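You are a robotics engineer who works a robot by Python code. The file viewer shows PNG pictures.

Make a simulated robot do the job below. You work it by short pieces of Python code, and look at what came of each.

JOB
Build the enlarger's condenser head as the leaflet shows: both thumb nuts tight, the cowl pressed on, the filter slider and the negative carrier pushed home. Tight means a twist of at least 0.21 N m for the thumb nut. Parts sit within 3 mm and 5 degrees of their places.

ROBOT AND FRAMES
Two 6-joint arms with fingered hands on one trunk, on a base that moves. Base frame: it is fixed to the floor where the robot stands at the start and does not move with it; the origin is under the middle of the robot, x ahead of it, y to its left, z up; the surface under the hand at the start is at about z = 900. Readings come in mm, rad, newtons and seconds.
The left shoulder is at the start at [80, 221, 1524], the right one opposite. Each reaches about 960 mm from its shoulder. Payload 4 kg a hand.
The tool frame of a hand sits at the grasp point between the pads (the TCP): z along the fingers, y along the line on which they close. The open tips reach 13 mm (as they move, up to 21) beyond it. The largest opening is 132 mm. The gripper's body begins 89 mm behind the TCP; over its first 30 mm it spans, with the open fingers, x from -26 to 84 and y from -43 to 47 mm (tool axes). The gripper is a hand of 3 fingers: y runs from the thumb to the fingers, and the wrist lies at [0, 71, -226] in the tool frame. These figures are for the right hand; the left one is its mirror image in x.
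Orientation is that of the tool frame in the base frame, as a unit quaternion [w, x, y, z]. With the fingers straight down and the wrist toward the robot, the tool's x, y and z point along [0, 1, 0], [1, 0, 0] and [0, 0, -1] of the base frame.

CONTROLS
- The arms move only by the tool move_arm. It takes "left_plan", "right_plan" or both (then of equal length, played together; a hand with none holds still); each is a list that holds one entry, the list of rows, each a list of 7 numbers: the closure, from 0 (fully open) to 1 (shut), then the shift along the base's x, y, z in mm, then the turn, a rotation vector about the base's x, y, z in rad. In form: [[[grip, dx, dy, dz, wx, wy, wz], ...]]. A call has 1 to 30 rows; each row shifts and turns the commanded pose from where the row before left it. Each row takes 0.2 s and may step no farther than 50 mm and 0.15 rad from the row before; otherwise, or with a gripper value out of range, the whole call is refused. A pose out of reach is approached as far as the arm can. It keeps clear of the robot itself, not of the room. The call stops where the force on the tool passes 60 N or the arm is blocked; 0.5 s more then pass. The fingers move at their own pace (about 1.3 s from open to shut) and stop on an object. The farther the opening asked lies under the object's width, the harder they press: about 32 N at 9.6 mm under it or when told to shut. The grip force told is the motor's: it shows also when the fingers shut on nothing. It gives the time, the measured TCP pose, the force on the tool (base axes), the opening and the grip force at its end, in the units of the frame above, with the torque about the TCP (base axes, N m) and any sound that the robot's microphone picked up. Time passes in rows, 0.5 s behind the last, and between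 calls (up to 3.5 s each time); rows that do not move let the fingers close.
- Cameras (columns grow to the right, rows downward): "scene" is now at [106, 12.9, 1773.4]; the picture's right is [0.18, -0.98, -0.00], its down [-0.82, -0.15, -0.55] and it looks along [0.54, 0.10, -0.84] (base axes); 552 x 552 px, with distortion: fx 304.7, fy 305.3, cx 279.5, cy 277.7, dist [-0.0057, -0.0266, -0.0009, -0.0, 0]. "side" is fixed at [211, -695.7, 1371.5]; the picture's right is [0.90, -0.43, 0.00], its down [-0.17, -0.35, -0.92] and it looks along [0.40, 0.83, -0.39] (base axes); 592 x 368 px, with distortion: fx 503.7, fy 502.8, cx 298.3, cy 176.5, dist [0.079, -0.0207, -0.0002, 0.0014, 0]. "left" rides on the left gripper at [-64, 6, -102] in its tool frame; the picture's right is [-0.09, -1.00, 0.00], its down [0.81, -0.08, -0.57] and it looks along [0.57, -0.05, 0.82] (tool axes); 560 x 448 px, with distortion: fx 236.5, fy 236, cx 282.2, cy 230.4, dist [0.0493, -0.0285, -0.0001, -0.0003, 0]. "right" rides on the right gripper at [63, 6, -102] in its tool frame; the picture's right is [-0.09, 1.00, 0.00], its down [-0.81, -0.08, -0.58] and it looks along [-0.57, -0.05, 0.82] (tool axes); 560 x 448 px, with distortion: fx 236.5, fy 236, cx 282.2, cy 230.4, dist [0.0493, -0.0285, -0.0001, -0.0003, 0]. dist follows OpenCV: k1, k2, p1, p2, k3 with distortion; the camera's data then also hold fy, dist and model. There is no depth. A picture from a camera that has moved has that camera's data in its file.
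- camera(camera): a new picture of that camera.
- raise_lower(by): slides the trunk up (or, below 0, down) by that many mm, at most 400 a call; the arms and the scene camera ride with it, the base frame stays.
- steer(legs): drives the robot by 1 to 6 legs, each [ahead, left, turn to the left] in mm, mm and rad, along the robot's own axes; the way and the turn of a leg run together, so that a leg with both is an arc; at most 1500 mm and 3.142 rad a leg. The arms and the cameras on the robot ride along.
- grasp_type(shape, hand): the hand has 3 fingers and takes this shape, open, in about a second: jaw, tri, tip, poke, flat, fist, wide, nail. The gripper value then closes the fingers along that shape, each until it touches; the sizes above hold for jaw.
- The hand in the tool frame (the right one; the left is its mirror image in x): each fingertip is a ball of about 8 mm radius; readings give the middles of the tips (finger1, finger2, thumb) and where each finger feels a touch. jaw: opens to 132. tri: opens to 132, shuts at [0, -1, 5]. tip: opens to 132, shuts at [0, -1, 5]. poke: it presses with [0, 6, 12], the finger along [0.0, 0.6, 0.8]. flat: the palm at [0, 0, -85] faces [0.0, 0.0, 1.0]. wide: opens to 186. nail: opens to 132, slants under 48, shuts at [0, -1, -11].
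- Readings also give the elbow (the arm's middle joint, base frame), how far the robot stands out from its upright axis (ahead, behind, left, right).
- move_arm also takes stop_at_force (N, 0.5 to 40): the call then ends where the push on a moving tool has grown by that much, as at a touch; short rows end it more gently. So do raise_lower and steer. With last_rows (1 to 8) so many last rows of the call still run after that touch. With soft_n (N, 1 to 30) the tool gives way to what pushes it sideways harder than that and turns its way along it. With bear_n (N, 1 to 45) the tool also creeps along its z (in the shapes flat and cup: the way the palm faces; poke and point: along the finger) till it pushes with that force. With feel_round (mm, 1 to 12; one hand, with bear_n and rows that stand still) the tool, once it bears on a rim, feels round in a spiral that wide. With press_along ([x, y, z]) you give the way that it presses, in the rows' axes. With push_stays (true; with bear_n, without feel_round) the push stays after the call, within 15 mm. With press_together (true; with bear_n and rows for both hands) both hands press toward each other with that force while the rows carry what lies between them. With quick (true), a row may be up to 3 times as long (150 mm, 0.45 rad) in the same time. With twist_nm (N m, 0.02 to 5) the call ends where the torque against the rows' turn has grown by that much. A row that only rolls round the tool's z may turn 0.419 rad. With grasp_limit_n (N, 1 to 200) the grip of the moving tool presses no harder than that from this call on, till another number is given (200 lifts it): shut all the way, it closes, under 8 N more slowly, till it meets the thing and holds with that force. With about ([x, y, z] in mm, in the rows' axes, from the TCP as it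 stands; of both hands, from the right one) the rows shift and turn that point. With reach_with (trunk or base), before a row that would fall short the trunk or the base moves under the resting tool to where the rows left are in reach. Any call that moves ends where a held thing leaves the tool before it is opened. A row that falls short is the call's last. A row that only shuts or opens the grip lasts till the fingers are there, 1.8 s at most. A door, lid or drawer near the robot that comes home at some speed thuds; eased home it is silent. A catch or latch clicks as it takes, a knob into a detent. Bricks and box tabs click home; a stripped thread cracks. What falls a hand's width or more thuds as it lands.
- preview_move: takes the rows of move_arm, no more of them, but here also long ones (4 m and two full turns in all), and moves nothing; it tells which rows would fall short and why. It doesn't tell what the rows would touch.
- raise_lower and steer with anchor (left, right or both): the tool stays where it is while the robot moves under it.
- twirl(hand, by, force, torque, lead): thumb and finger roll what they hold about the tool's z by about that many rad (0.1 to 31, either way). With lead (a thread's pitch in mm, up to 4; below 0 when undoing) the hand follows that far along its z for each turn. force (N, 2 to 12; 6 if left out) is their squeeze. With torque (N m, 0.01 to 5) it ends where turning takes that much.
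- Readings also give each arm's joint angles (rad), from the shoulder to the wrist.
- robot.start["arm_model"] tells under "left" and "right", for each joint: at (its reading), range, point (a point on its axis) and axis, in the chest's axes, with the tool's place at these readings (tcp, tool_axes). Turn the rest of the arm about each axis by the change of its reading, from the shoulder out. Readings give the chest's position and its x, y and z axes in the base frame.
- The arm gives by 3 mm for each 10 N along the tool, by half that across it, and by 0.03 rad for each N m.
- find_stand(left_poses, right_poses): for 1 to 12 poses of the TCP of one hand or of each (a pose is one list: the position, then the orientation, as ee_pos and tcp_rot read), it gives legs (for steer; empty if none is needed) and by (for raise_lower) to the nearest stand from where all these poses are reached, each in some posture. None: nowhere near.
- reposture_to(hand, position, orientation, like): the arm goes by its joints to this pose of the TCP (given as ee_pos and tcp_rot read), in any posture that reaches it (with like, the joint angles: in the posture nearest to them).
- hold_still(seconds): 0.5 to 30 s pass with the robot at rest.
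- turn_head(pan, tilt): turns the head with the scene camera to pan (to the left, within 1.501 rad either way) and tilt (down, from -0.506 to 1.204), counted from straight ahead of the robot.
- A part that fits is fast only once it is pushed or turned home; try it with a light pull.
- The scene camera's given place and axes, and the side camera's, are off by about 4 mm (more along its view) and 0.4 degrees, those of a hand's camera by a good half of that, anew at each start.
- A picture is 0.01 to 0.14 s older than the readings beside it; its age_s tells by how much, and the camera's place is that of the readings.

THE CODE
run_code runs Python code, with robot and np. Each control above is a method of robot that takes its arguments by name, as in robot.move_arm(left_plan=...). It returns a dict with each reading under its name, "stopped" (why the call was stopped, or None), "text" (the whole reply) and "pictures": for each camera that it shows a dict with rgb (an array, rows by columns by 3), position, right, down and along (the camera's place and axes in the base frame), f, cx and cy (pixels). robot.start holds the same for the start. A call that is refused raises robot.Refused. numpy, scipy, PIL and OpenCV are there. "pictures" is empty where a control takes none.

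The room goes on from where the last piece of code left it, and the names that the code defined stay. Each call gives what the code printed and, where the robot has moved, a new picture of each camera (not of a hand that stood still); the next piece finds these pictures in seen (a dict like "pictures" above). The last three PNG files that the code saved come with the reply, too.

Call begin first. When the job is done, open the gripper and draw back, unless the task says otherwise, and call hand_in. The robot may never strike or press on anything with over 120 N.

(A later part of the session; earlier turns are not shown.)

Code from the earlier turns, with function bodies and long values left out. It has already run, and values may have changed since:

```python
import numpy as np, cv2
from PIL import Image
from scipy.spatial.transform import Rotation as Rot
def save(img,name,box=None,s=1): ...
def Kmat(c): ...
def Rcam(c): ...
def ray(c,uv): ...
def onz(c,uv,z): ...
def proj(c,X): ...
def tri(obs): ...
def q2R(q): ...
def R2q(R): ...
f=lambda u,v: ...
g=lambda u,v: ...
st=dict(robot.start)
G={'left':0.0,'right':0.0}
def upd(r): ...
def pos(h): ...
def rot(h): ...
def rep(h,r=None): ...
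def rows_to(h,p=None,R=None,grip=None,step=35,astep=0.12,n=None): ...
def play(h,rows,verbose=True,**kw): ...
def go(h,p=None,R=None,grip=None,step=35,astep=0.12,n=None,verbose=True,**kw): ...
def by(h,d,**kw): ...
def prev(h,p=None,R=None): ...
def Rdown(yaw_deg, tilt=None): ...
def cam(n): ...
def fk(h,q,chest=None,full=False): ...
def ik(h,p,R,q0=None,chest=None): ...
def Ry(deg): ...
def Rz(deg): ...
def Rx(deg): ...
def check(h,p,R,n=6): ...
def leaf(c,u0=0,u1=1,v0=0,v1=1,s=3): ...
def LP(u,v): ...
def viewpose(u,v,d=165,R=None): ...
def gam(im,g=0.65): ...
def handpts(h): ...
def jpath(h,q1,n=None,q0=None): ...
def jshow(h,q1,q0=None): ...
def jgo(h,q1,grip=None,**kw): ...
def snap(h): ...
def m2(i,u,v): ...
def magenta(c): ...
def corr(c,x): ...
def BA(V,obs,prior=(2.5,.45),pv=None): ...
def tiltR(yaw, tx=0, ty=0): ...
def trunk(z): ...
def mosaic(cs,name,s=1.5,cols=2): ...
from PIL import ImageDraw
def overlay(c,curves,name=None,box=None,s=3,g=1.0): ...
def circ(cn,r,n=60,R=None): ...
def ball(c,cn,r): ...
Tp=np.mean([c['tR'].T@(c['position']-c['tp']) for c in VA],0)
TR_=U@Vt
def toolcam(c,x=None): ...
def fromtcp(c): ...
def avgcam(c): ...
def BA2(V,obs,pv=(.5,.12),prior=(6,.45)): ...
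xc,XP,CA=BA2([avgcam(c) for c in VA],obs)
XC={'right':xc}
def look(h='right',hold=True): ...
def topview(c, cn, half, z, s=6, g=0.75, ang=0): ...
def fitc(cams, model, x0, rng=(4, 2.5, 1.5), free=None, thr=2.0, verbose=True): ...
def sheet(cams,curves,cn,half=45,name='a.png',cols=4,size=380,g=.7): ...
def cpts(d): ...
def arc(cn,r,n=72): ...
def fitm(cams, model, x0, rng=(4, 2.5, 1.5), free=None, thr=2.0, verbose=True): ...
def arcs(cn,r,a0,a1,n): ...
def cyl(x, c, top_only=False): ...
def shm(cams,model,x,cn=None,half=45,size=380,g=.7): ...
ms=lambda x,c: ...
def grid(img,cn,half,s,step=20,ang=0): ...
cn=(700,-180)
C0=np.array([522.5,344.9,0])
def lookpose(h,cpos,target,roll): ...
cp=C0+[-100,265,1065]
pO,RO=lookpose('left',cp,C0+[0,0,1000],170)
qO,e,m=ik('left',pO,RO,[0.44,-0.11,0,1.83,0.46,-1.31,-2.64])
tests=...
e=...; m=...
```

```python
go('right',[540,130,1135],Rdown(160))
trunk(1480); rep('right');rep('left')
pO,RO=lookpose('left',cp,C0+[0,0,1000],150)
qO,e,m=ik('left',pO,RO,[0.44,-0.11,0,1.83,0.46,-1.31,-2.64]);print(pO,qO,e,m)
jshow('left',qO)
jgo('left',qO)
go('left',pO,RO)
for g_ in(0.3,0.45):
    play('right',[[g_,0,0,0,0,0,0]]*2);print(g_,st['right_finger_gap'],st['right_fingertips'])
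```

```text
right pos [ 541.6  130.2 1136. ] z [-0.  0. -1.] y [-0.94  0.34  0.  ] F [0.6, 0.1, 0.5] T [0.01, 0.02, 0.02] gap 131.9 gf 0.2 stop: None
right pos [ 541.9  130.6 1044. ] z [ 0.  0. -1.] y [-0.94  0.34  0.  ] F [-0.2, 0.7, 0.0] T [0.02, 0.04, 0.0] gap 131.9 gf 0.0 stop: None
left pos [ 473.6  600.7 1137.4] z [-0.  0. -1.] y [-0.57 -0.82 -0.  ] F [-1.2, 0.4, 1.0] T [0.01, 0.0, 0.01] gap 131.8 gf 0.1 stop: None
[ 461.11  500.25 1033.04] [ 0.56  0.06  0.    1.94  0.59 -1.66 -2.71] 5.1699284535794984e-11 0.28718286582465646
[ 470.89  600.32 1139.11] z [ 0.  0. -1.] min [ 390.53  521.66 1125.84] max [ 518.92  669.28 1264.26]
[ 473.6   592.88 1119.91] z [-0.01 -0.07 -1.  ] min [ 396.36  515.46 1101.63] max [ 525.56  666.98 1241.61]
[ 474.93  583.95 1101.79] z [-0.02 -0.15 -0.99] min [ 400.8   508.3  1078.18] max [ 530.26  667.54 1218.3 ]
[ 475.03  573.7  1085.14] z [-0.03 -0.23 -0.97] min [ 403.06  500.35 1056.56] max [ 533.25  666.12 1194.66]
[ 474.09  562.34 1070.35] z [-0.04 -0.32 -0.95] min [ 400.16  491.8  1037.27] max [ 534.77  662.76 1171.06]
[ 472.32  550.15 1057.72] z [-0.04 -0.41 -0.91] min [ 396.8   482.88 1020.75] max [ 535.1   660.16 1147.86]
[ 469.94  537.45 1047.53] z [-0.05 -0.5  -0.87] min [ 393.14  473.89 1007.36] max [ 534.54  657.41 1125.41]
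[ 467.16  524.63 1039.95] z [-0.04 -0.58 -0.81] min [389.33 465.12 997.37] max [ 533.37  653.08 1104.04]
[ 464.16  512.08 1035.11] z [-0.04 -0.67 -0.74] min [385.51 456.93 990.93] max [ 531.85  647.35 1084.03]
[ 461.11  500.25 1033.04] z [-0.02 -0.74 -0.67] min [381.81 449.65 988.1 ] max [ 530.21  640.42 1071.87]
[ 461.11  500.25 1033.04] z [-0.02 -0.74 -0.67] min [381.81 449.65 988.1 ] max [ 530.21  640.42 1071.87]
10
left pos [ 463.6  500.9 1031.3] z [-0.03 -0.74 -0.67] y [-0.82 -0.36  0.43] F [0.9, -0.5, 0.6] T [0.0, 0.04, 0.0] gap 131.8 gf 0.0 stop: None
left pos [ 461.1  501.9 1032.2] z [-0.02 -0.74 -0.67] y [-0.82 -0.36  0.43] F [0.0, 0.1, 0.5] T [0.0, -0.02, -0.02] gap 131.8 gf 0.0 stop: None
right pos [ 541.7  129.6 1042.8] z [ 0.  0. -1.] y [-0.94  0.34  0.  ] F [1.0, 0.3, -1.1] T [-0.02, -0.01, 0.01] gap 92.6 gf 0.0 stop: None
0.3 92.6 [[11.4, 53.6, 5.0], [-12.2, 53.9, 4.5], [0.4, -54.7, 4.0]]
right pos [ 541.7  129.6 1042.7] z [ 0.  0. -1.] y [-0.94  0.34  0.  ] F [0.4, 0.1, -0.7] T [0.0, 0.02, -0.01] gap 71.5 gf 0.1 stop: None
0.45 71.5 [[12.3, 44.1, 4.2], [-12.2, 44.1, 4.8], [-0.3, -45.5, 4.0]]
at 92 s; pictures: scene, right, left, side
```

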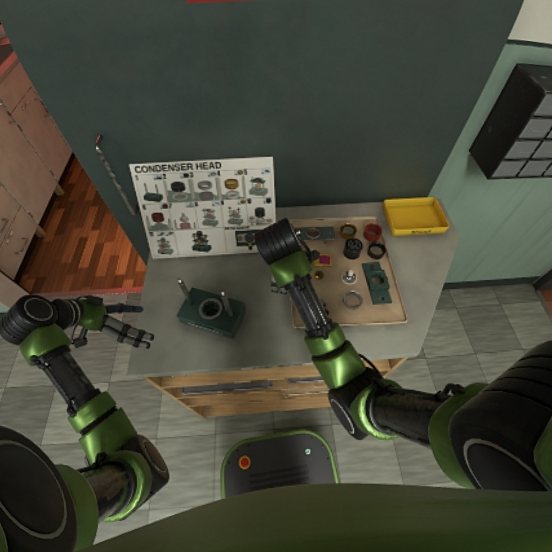

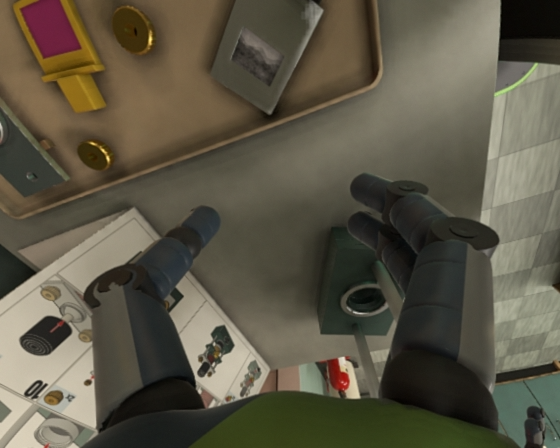

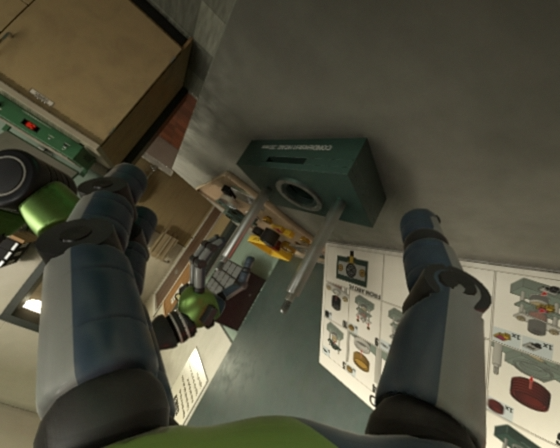

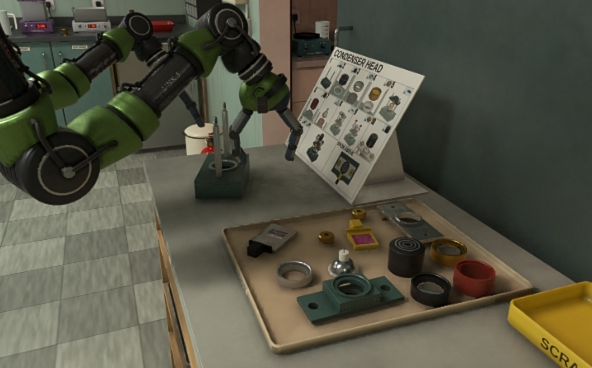

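```python
def fingerview(c,xp,s=5):
    ct=toolcam(c,xc)
    y,z=np.meshgrid(np.arange(-100,100,1/s),np.arange(-90,30,1/s))
    uv=proj(ct,np.stack([xp+0*y,y,z],-1).reshape(-1,3)).reshape(y.shape+(2,)).astype(np.float32)
    im=Image.fromarray(gam(cv2.remap(c['rgb'],uv[...,0],uv[...,1],cv2.INTER_CUBIC),.7));d=ImageDraw.Draw(im)
    for yy in range(-100,100,10):
        for zz in range(-90,30,10):
            u,v=(yy+100)*s,(zz+90)*s;d.ellipse([u-1,v-1,u+1,v+1],fill='cyan')
        if yy%20==0:d.text(((yy+100)*s,0),str(yy),fill='yellow')
    for zz in range(-80,30,20): d.text((0,(zz+90)*s),str(zz),fill='yellow')
    return np.array(im)
a=fingerview(seen['right'],0);b=fingerview(seen['right'],12)
save(np.hstack([a[:,:500],b[:,500:]]),'a.png')
save(gam(seen['side']['rgb']),'b.png',(190,0,330,200),5)
def upright(c,target,half=100,s=4,g=.65):
    # virtual upright view of the plane through target that faces the camera
    t=np.array(target,float);a=t-c['position'];a/=np.linalg.norm(a);r=np.cross(a,[0,0,1.]);r/=np.linalg.norm(r);d=np.cross(a,r)
    hx,hy=(half,half) if np.isscalar(half) else half
    u,v=np.meshgrid(np.arange(-hx,hx,1/s),np.arange(-hy,hy,1/s));X=t+u[...,None]*r+v[...,None]*d
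    uv=proj(c,X.reshape(-1,3)).reshape(u.shape+(2,)).astype(np.float32)
    return gam(cv2.remap(c['rgb'],uv[...,0],uv[...,1],cv2.INTER_CUBIC),g)
save(upright(seen['left'],C0+[0,0,1020],160,3),'c.png')
```

```text
at 92 s; pictures: a.png, b.png, c.png
```

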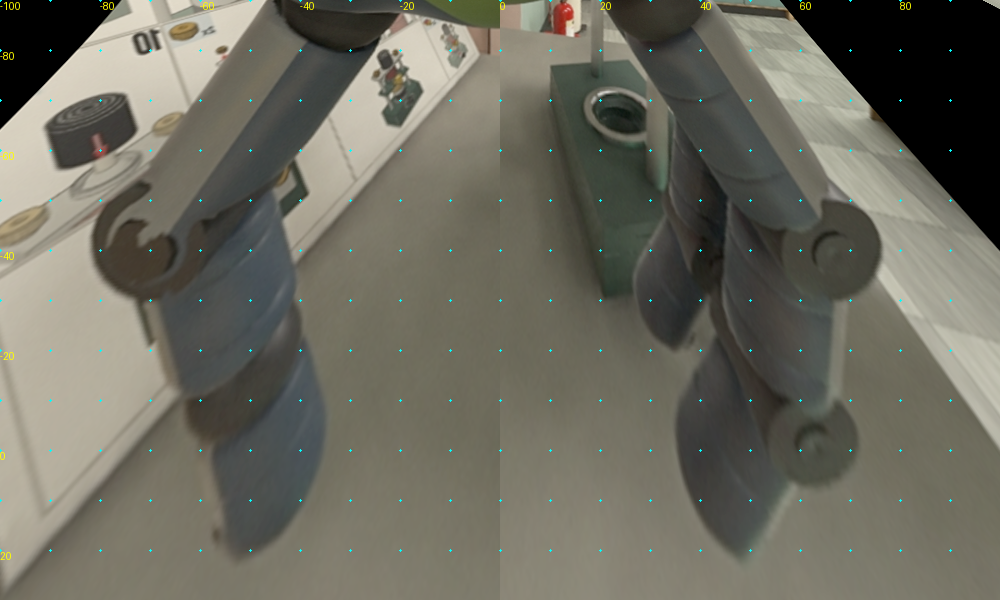

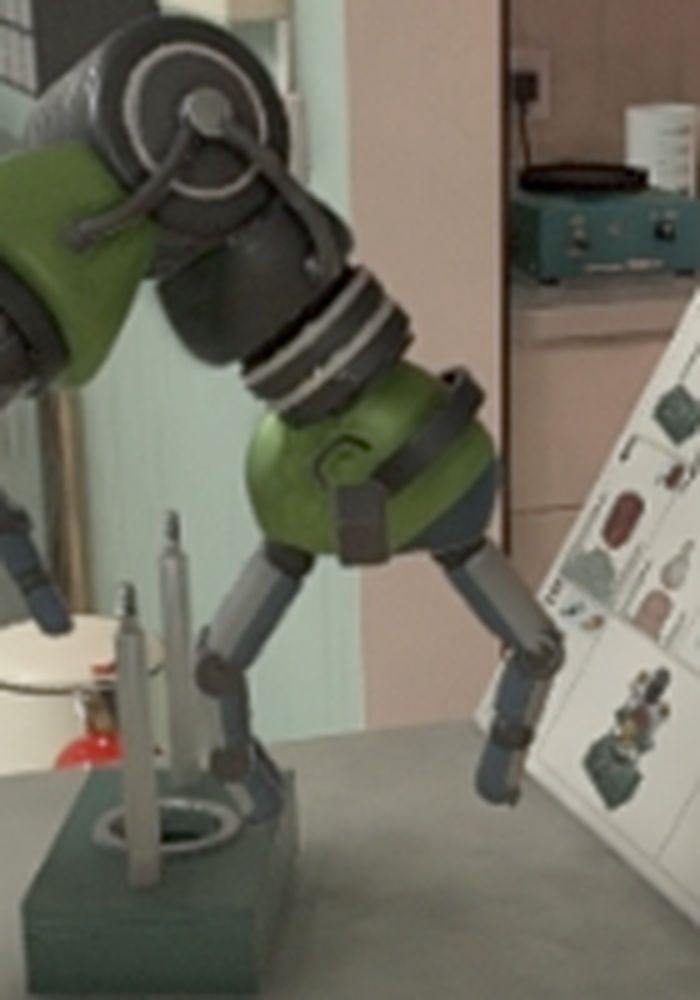

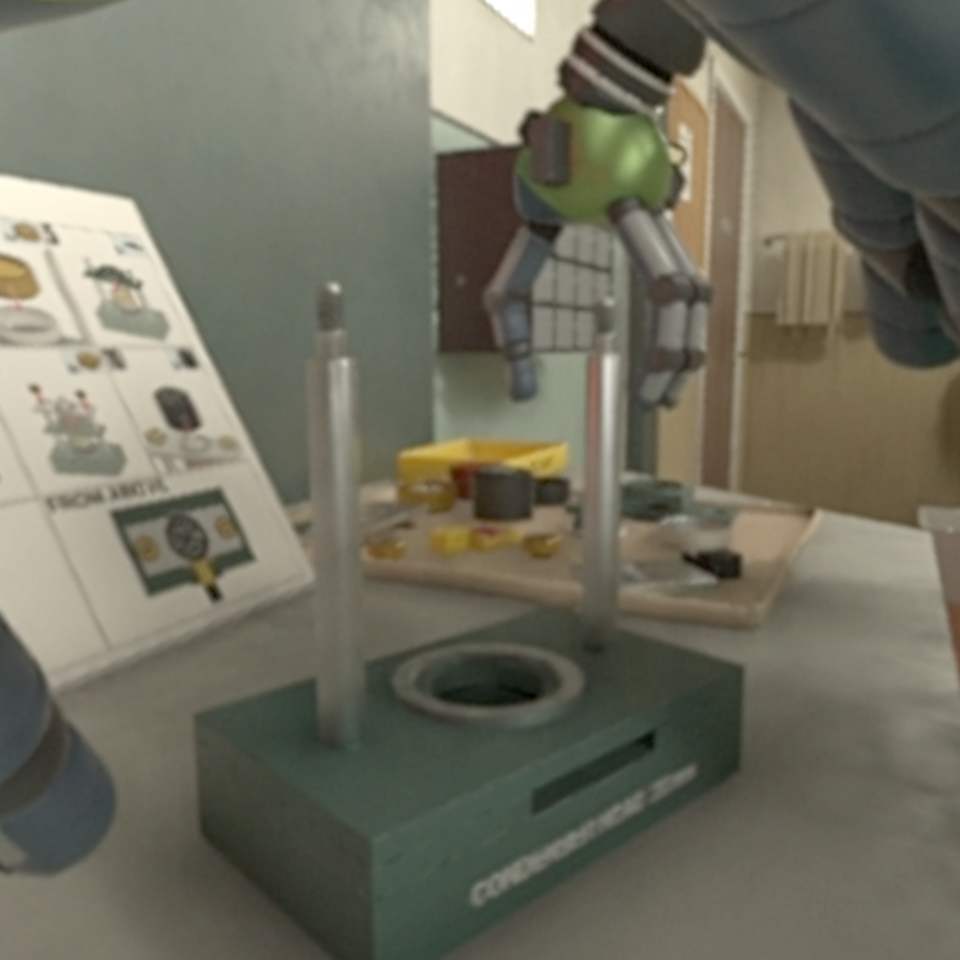

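```python
go('right',[500,-10,1020],Rdown(140),grip=.93)
go('right',[530,-20,940])
print(st['right_fingertips'])
r=by('right',[0,0,-32],step=1.5,stop_at_force=2.5);print(r['text'])
by('right',[0,0,40])
```

```text
right pos [ 498.5  -11.8 1023.2] z [ 0.  0. -1.] y [-0.76  0.65  0.  ] F [0.5, 0.0, -0.1] T [0.01, 0.03, -0.01] gap 8.8 gf 0.1 stop: None
right pos [532.1 -19.1 937.5] z [ 0.  0. -1.] y [-0.76  0.65  0.  ] F [0.4, -0.3, -0.4] T [0.01, -0.02, -0.01] gap 8.2 gf 0.1 stop: None
[[11.5, 12.2, 4.8], [-12.0, 11.9, 5.6], [0.7, -13.4, 4.1]]
right pos [531.1 -17.8 922. ] z [ 0.  0. -1.] y [-0.76  0.65  0.  ] F [-0.3, -1.5, 0.2] T [0.01, -0.01, 0.05] gap 9.3 gf 0.0 stop: stopped in row 14 (right hand): the force on the tool changed by as much as was asked; the commanded pose now lies on the row's line, as far along as the tool got
time_s: 98.3
left_ee_pos: [462.6, 500.1, 1033.6]
left_tcp_rot: [0.364, 0.806, -0.43, 0.179]
left_ft_force: [0.0, 0.5, 0.2]
left_ft_torque: [0.03, -0.01, 0.01]
left_finger_gap: 131.8
left_grasp_force: 0.0
left_shape: jaw
left_fingertips: [[-12.5, 74.3, 5.4], [12.0, 74.3, 5.1], [0.0, -75.0, 4.4]]
left_joint angles: [0.562, 0.054, 0.0, 1.946, 0.593, -1.667, -2.716]
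left_elbow: [129.8, 464.0, 1108.2]
right_ee_pos: [531.1, -17.8, 922.0]
right_tcp_rot: [0.0, -0.421, 0.907, 0.0]
right_ft_force: [-0.3, -1.5, 0.2]
right_ft_torque: [0.01, -0.01, 0.05]
right_finger_gap: 9.3
right_grasp_force: 0.0
right_shape: jaw
right_fingertips: [[11.5, 12.4, 5.2], [-12.0, 11.9, 5.6], [0.1, -13.5, 3.3]]
right_joint angles: [-0.082, 0.045, 0.0, 1.752, -0.49, -1.293, -2.346]
right_elbow: [135.1, -1.7, 1106.7]
right joints allow a turn about the tool's z of: [1.222, -0.524]
trunk travel left (down, up): [-733.0, 107.0]
robot x, y, heading: [1.7, 215.3, -0.001]
stands out: [584.0, 290.0, 489.0, 303.0]
chest position: [3.9, 216.1, 1480.3]
chest axes: [[1.0, -0.0002, -0.0021], [0.0002, 1.0, -0.0004], [0.0021, 0.0004, 1.0]]
head pan, tilt: [-0.15, 1.002]
stopped in row 14 (right hand): the force on the tool changed by as much as was asked; the commanded pose now lies on the row's line, as far along as the tool got
right pos [531.8 -17.5 961.6] z [ 0.  0. -1.] y [-0.76  0.65 -0.  ] F [-0.4, 0.2, 0.9] T [0.0, -0.02, 0.0] gap 9.3 gf 0.1 stop: None
at 99 s; pictures: scene, right, side
```

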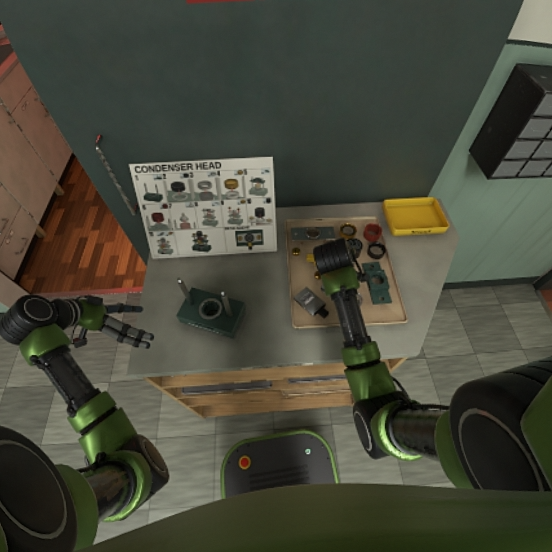

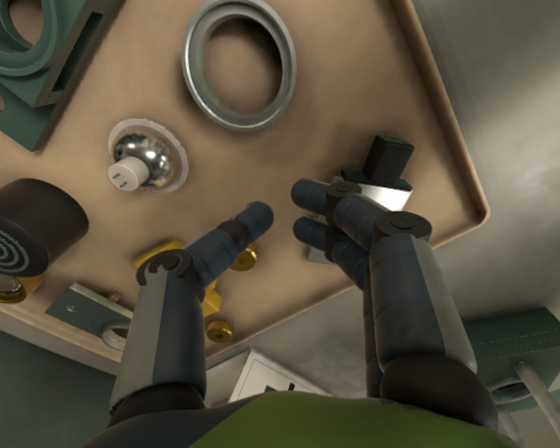

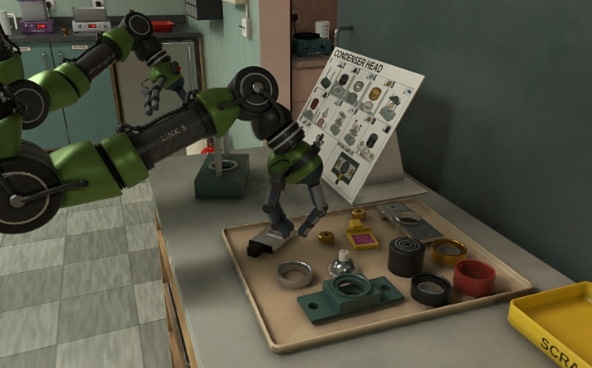

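```python
EST={h:dict(p=pos(h),R=rot(h),v=1.0) for h in('left','right')}
def epos(h='right'): return EST[h]['p'].copy()
def erot(h='right'): return EST[h]['R'].copy()
def reset_est(h): EST[h]=dict(p=pos(h),R=rot(h),v=1.0)
def fuse(h):
    E=EST[h];d=pos(h)-E['p'];w=Rot.from_matrix(rot(h)@E['R'].T).as_rotvec()
    if np.linalg.norm(d)>6 or np.linalg.norm(w)>.04: reset_est(h);return
    k=E['v']/(E['v']+1.0);E['p']=E['p']+k*d;E['R']=Rot.from_rotvec(k*w).as_matrix()@E['R'];E['v']=E['v']*(1-k)
def rows_to(h,p=None,R=None,grip=None,step=35,astep=0.12,n=None):
    p0=epos(h);R0=erot(h)
    d=np.zeros(3) if p is None else np.array(p,float)-p0
    w=np.zeros(3) if R is None else Rot.from_matrix(R@R0.T).as_rotvec()
    if n is None: n=max(1,int(np.ceil(max(np.linalg.norm(d)/step,np.linalg.norm(w)/astep))))
    g=G[h] if grip is None else grip
    return [[float(g)]+[float(x) for x in d/n]+[float(x) for x in w/n] for i in range(n)]
def play(h,rows,verbose=True,settle=0,**kw):
    rows=list(rows)+[[rows[-1][0],0,0,0,0,0,0]]*settle
    for i in range(0,len(rows),30):
        ch=rows[i:i+30]
        r=upd(robot.move_arm(**{h+'_plan':[ch]},**kw));G[h]=ch[-1][0]
        short='out of reach' in r['text']
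        if r['stopped'] or short or 'bear_n' in kw or 'soft_n' in kw: reset_est(h)
        else:
            E=EST[h]
            for w in ch: E['p']=E['p']+np.array(w[1:4]);E['R']=Rot.from_rotvec(w[4:7]).as_matrix()@E['R']
            E['v']+=.03+np.linalg.norm(np.sum(np.array(ch)[:,1:4],0))*.002;fuse(h)
        for l in r['text'].split('\n'):
            if any(s in l for s in('out of reach','sound','heard','feel','touch','slid','left the')): print('  !',l)
        if r['stopped'] or short: break
    if verbose: rep(h)
    return r
def go(h,p=None,R=None,grip=None,step=35,astep=0.12,n=None,verbose=True,settle=None,**kw):
    if settle is None: settle=0 if kw else 2
    return play(h,rows_to(h,p,R,grip,step,astep,n),verbose,settle,**kw)
def by(h,d,**kw): return go(h,epos(h)+np.array(d,float),**kw)
def grip(h,g,n=2,**kw): return play(h,[[float(g),0,0,0,0,0,0]]*n,**kw)
def gfor(gap): return float(np.clip(1-gap/131.5,0,1))
def look(h='right',hold=False):
    if hold: upd(robot.hold_still(seconds=.5))
    c=snap(h)
    if h=='right':
        a=fromtcp(c);e=dict(c,tp=epos(h),tR=erot(h));e=fromtcp(e);d=dict(c)
        we=.5 if EST[h]['v']<.45 and np.linalg.norm(epos(h)-pos(h))<2.5 else 0
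        d['position']=we*e['position']+(1-we)*(a['position']+c['position'])/2
        d['right'],d['down'],d['along']=(we*Rcam(e)+(1-we)*(Rcam(a)+Rcam(c))/2).T
        return corr(d,xc)
    return corr(c,XC.get('left',np.zeros(6)))
by('right',[0,0,45])
go('right',[667,-208,985],Rdown(131),grip=gfor(72))
c=look()
x=fitm([c],cyl,[667,-208,933,28.7,20],free=[0,1],rng=(4,2,1.5))
mosaic(shm([c],cyl,x,half=60,size=700),'a.png',1,1)
```

```text
right pos [ 531.9  -20.7 1006.1] z [ 0.  0. -1.] y [-0.76  0.65  0.  ] F [0.2, -0.1, -0.3] T [0.0, 0.02, -0.04] gap 9.3 gf 0.0 stop: None
right pos [ 669.4 -205.3  985.1] z [ 0.  0. -1.] y [-0.66  0.76 -0.  ] F [0.0, 0.7, 0.3] T [0.0, -0.03, -0.02] gap 72.2 gf 0.2 stop: None
fit [ 667.91 -208.14  933.     28.7    20.  ] rms 0.51
at 102 s; pictures: scene, right, side, a.png
```

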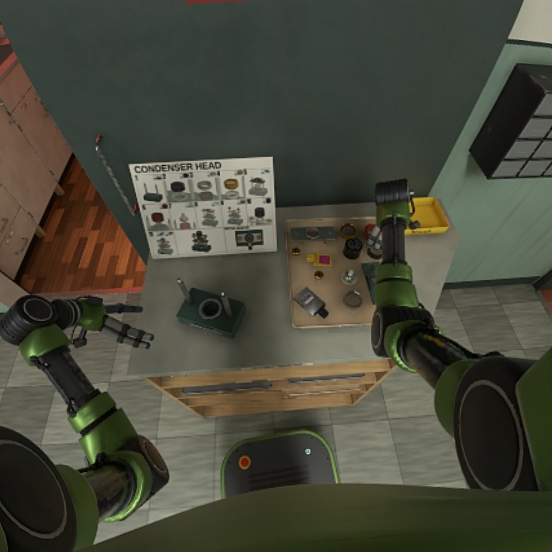

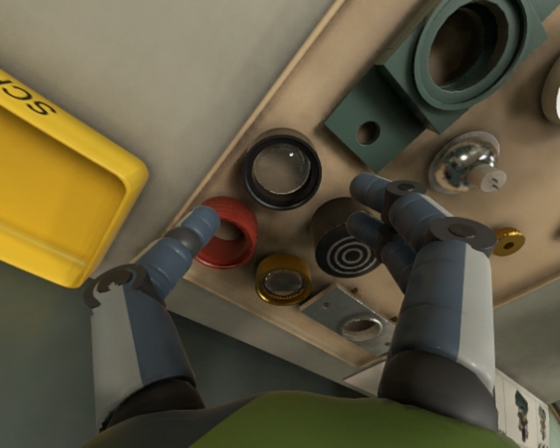

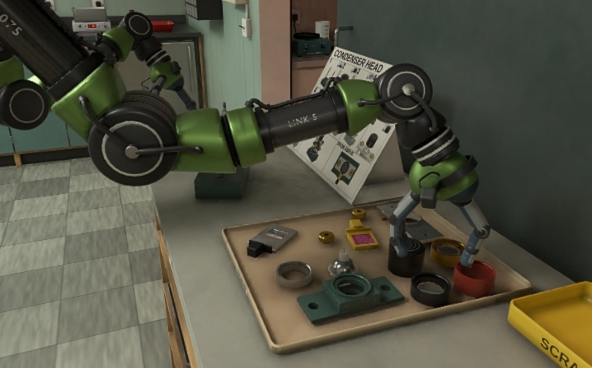

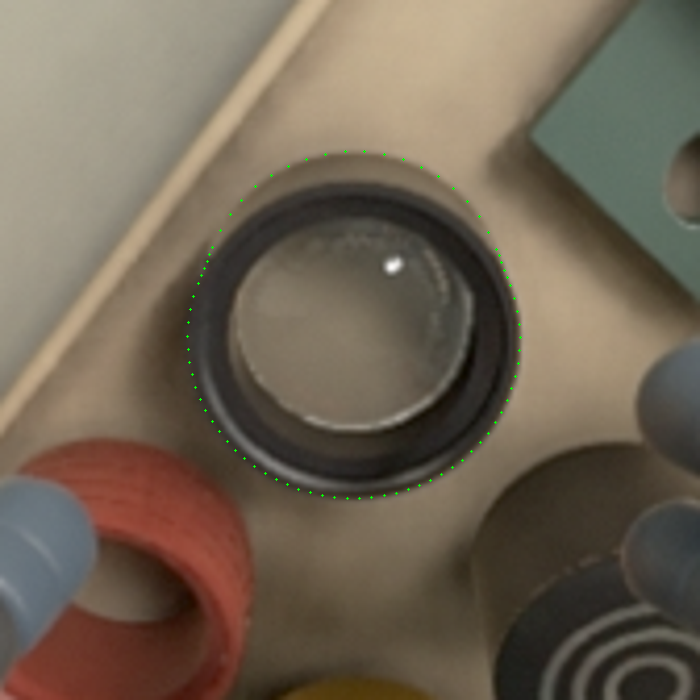

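```python
def ring_tcp(cn,yaw,z,offy=1.0):
    R=Rdown(yaw);p=np.array([cn[0],cn[1],z],float)-R[:,1]*offy;return p,R
p,R=ring_tcp((667.5,-208),131,972)
go('right',p,R,grip=gfor(68))
p[2]=931
r=go('right',p,R,step=4,stop_at_force=4)
c=look()
x=fitm([c],cyl,[667,-208,933,28.7,20],free=[0,1,2],rng=(4,2,1.5))
print(erot().T@(x[:3]-epos()))
```

```text
right pos [ 668.8 -209.2  971.8] z [ 0.  0. -1.] y [-0.65  0.76 -0.  ] F [-0.6, 1.3, -0.2] T [-0.01, -0.01, -0.01] gap 68.4 gf 0.0 stop: None
right pos [ 666.7 -208.5  930.7] z [-0.01 -0.   -1.  ] y [-0.66  0.76  0.  ] F [0.6, -0.5, -0.4] T [0.0, -0.01, 0.01] gap 68.7 gf 0.1 stop: None
fit [ 667.63 -207.57  932.21   28.7    20.  ] rms 0.55
[-0.67  0.87 -1.31]
at 106 s; pictures: scene, right, side
```

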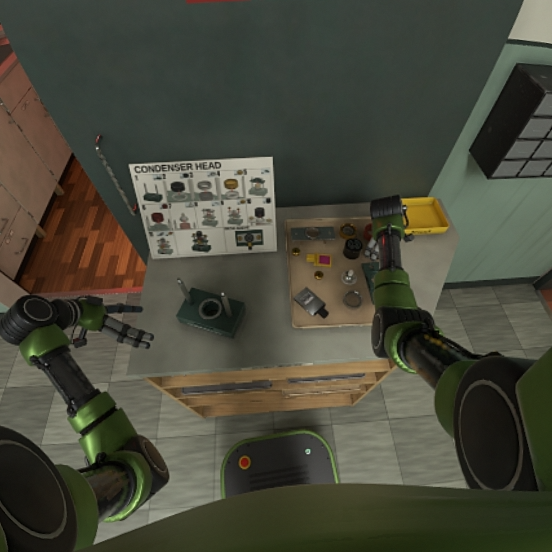

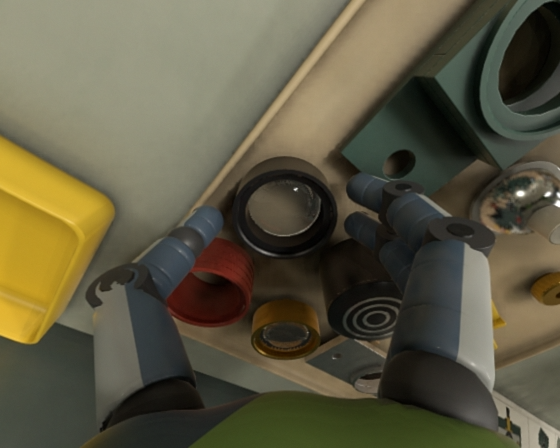

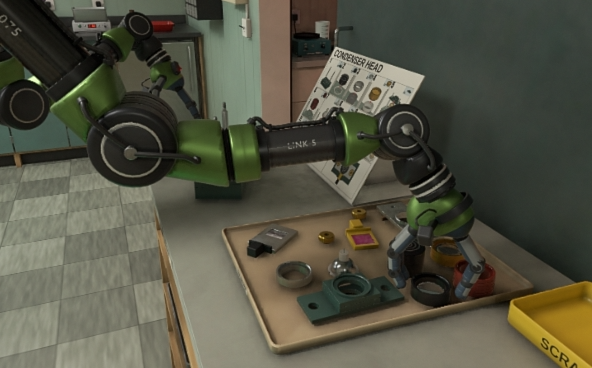

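```python
r=grip('right',gfor(44),n=3,grasp_limit_n=15);print(st['right_fingertips'],[l for l in r['text'].split('\n') if 'touch' in l])
def intool(c,model,x0,free,rng=(4,2,1.5),name='a.png',half=55):
    # fit in a frame fixed to the tool: X = tool x, Y = -tool y, Z = -tool z (up)
    ct=toolcam(c,xc);F=np.diag([1,-1,-1.])
    ct['position']=F@ct['position']
    for k in('right','down','along'): ct[k]=F@ct[k]
    x=fitm([ct],model,x0,free=free,rng=rng)
    im=shm([ct],model,x,half=half,size=700)
    if name: mosaic(im,name,1,1)
    return x,ct,im[0]
c=look();x,ct,i1=intool(c,cyl,[0,-1,1.3,28.7,20],[0,1,2])
by('right',[0,0,12],step=4);by('right',[0,0,60],step=15)
c=look();x,ct,i2=intool(c,cyl,x,[0,1,2]);print(st['right_fingertips'])
mosaic([i1,i2],'a.png',1,2)
```

```text
! right_touch: [[9.9, 26.8, 5.2], [-11.2, 29.0, 5.2], [-0.6, -27.2, 4.5]]
right pos [ 666.4 -208.8  931.7] z [-0. -0. -1.] y [-0.66  0.76  0.  ] F [-0.1, -0.8, 0.1] T [-0.02, 0.01, 0.0] gap 50.6 gf 15.0 stop: None
[[12.4, 32.8, 4.4], [-12.5, 34.0, 4.8], [0.3, -32.4, 2.9]] ['right_touch: [[9.9, 26.8, 5.2], [-11.2, 29.0, 5.2], [-0.6, -27.2, 4.5]]']
fit [-2.14 -0.81 -0.77 28.7  20.  ] rms 0.52
  ! right_touch: [[10.2, 28.5, 4.8], [-10.9, 29.0, 5.0], [-0.7, -27.4, 3.7]]
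right pos [ 667.  -207.9  943.1] z [-0. -0. -1.] y [-0.66  0.76  0.  ] F [-0.2, -0.4, -2.4] T [-0.04, -0.01, 0.01] gap 50.6 gf 14.8 stop: None
  ! right_touch: [[10.3, 26.9, 5.1], [-10.7, 29.0, 4.7], [-1.0, -27.1, 5.0]]
right pos [ 666.3 -209.9 1003.3] z [-0. -0. -1.] y [-0.66  0.76  0.  ] F [0.3, -0.6, -1.0] T [-0.02, 0.01, 0.0] gap 50.6 gf 14.8 stop: None
fit [-2.33 -0.87 -0.94 28.7  20.  ] rms 0.5
[[12.4, 32.8, 4.4], [-12.5, 34.0, 4.8], [0.3, -32.4, 2.9]]
at 111 s; pictures: scene, right, side, a.png
```

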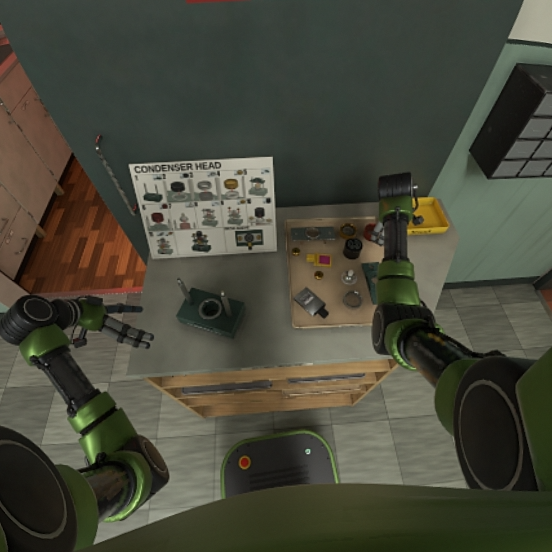

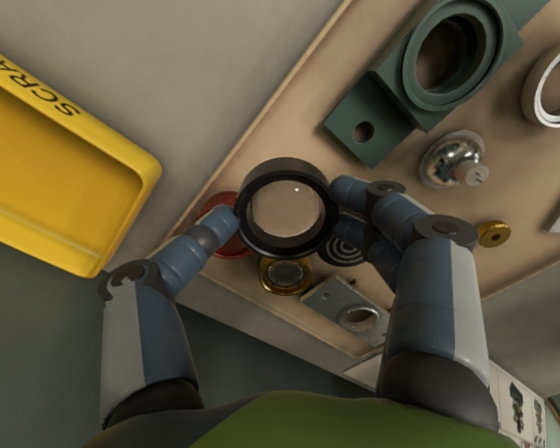

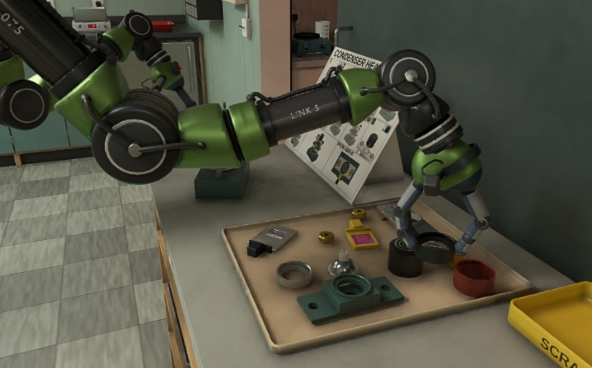

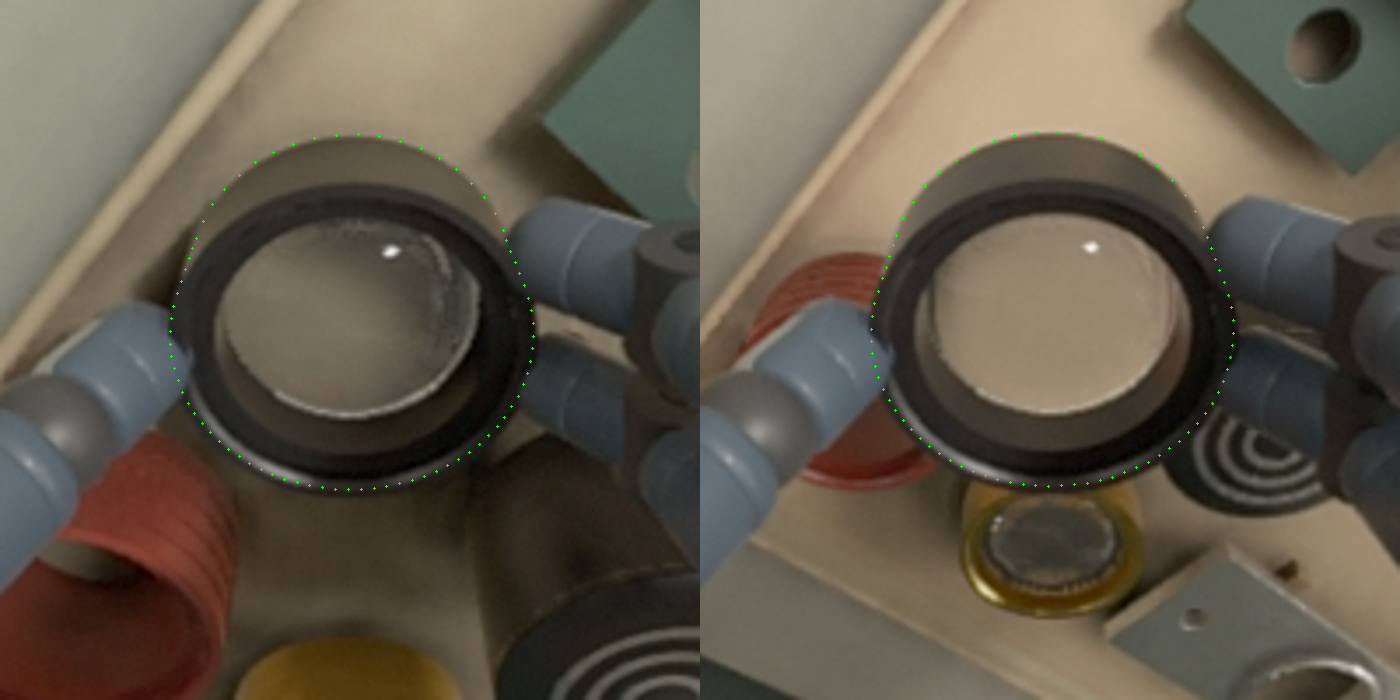

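```python
def play(h,rows,verbose=True,settle=0,**kw):
    rows=list(rows)+[[rows[-1][0],0,0,0,0,0,0]]*settle
    for i in range(0,len(rows),30):
        ch=rows[i:i+30]
        r=upd(robot.move_arm(**{h+'_plan':[ch]},**kw));G[h]=ch[-1][0]
        short='out of reach' in r['text']
        if r['stopped'] or short or 'bear_n' in kw or 'soft_n' in kw: reset_est(h)
        else:
            E=EST[h]
            for w in ch: E['p']=E['p']+np.array(w[1:4]);E['R']=Rot.from_rotvec(w[4:7]).as_matrix()@E['R']
            E['v']+=.03+np.linalg.norm(np.sum(np.array(ch)[:,1:4],0))*.002;fuse(h)
        for l in r['text'].split('\n'):
            key=l.split(':')[0]
            if key not in robot.start and not any(s in key for s in('_touch','joints allow','stopped in')): print('  !',l)
        if r['stopped'] or short: break
    if verbose: rep(h)
    return r
L0=look('left')
go('right',[560,0,1125],Rdown(150),step=30)
go('right',[525,250,1125],Rdown(185),step=30)
R=Rdown(197);ih=np.array([-1.5,1.0,0])
p=C0+[0,0,1125]-R@ih
go('right',p,R)
cA=look()
p[2]=1040
r=go('right',p,R,step=5,stop_at_force=4)
```

```text
! left_mean force: [-0.01, -0.19, 0.12]
  ! right_mean force: [-0.6, 0.43, -0.7]
right pos [ 560.8   -0.3 1126.3] z [-0.   -0.01 -1.  ] y [-0.86  0.51 -0.  ] F [-0.6, -0.5, -0.4] T [0.0, 0.01, -0.01] gap 50.6 gf 15.2 stop: None
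  ! left_mean force: [0.08, -0.14, 0.04]
  ! right_mean force: [-0.07, 0.4, -1.11]
right pos [ 522.2  251.7 1124.4] z [-0.    0.01 -1.  ] y [-1.   -0.08  0.  ] F [0.0, 0.2, -1.7] T [0.01, -0.01, 0.0] gap 50.7 gf 14.8 stop: None
  ! left_mean force: [0.16, 0.11, 0.0]
  ! right_mean force: [0.21, 0.75, -0.96]
right pos [ 525.8  342.8 1124.4] z [ 0.  0. -1.] y [-0.96 -0.29 -0.  ] F [0.7, -0.2, -1.5] T [0.01, 0.0, 0.0] gap 50.7 gf 14.6 stop: None
right pos [ 523.7  343.2 1039. ] z [ 0.  0. -1.] y [-0.96 -0.29 -0.  ] F [0.0, -1.1, -0.8] T [0.01, 0.01, 0.03] gap 50.7 gf 14.6 stop: None
at 122 s; pictures: scene, right, side
```

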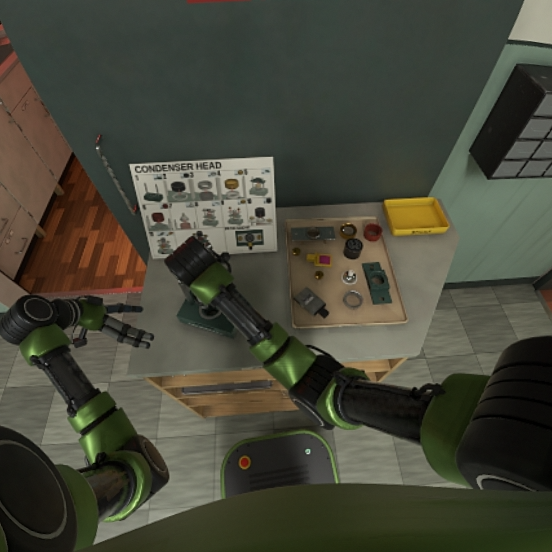

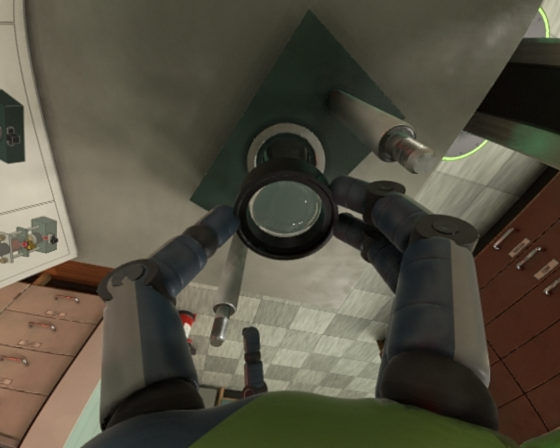

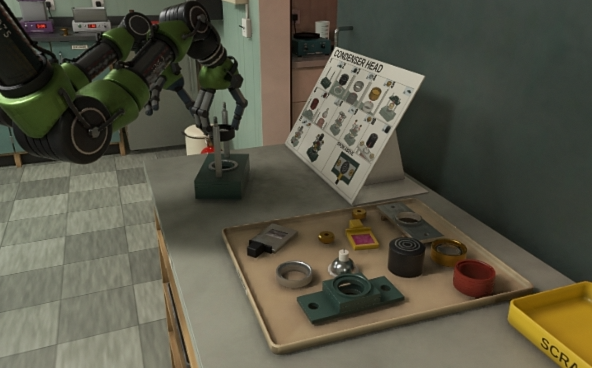

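```python
def play(h,rows,verbose=True,settle=0,**kw):
    rows=list(rows)+[[rows[-1][0],0,0,0,0,0,0]]*settle
    for i in range(0,len(rows),30):
        ch=rows[i:i+30]
        r=upd(robot.move_arm(**{h+'_plan':[ch]},**kw));G[h]=ch[-1][0]
        short='out of reach' in r['text']
        if r['stopped'] or short or 'bear_n' in kw or 'soft_n' in kw: reset_est(h)
        else:
            E=EST[h]
            for w in ch: E['p']=E['p']+np.array(w[1:4]);E['R']=Rot.from_rotvec(w[4:7]).as_matrix()@E['R']
            E['v']+=.03+np.linalg.norm(np.sum(np.array(ch)[:,1:4],0))*.002;fuse(h)
        if h+'_mean force' in r: st[h+'_ft_force']=r[h+'_mean force']
        for l in r['text'].split('\n'):
            key=l.split(':')[0]
            if key not in robot.start and not any(s in key for s in('_touch','joints allow','stopped in','mean force')): print('  !',l)
        if r['stopped'] or short: break
    if verbose: rep(h)
    return r
def vlines(cn,r,z0,z1,c,n=12):
    v=c['position'][:2]-cn[:2];D=np.linalg.norm(v);a=np.arctan2(v[1],v[0]);h=np.arccos(min(r/D,.97))
    return [np.linspace([cn[0]+r*np.cos(a+s*h),cn[1]+r*np.sin(a+s*h),z0],[cn[0]+r*np.cos(a+s*h),cn[1]+r*np.sin(a+s*h),z1],n) for s in(-1,1)]
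def basem(x,c,seat=True):
    # cx,cy,ztop,ang,hl,hw,zseat,rseat,postr,posthalf
    R=Rz(x[3]);T=np.array(x[:3]);k=[T+R@np.array([a*x[4],b*x[5],0]) for a,b in((-1,-1),(1,-1),(1,1),(-1,1))]
    out=[np.linspace(k[i],k[i-1],20)[1:-1] for i in range(4)]
    if seat: out.append(circ([x[0],x[1],x[6]],x[7],50))
    for s in(-1,1):
        pc=T+R@np.array([s*x[9],0,0])
        if np.linalg.norm(c['position'][:2]-pc[:2])>25: out+=vlines(pc,x[8],x[2]+40,1052,c)
    return out
cB=look()
cams=[CA[i] for i in (9,10,11,12,13)]
xb=fitm(cams,basem,[522.5,344.9,944,63.6,85,50,947,34,7,60],rng=(3,2,1.5))
x1=fitm([cA,cB],lambda x,c:basem(x,c,False),xb,free=[0,1,2,3],rng=(3,2,1.5))
mosaic(shm(cams+[cB],basem,xb,half=110,size=520),'a.png',1,3)
save(overlay(L0,[(np.vstack(basem(xb,L0)),'lime')],box=(200,120,400,330),s=5,g=.6),'b.png')
```

```text
fit [522.64 344.73 943.47  63.4   86.15  50.77 947.87  33.68   7.14  61.04] rms 0.28
fit [521.55 345.63 943.75  63.52  86.15  50.77 947.87  33.68   7.14  61.04] rms 0.4
at 122 s; pictures: a.png, b.png
```

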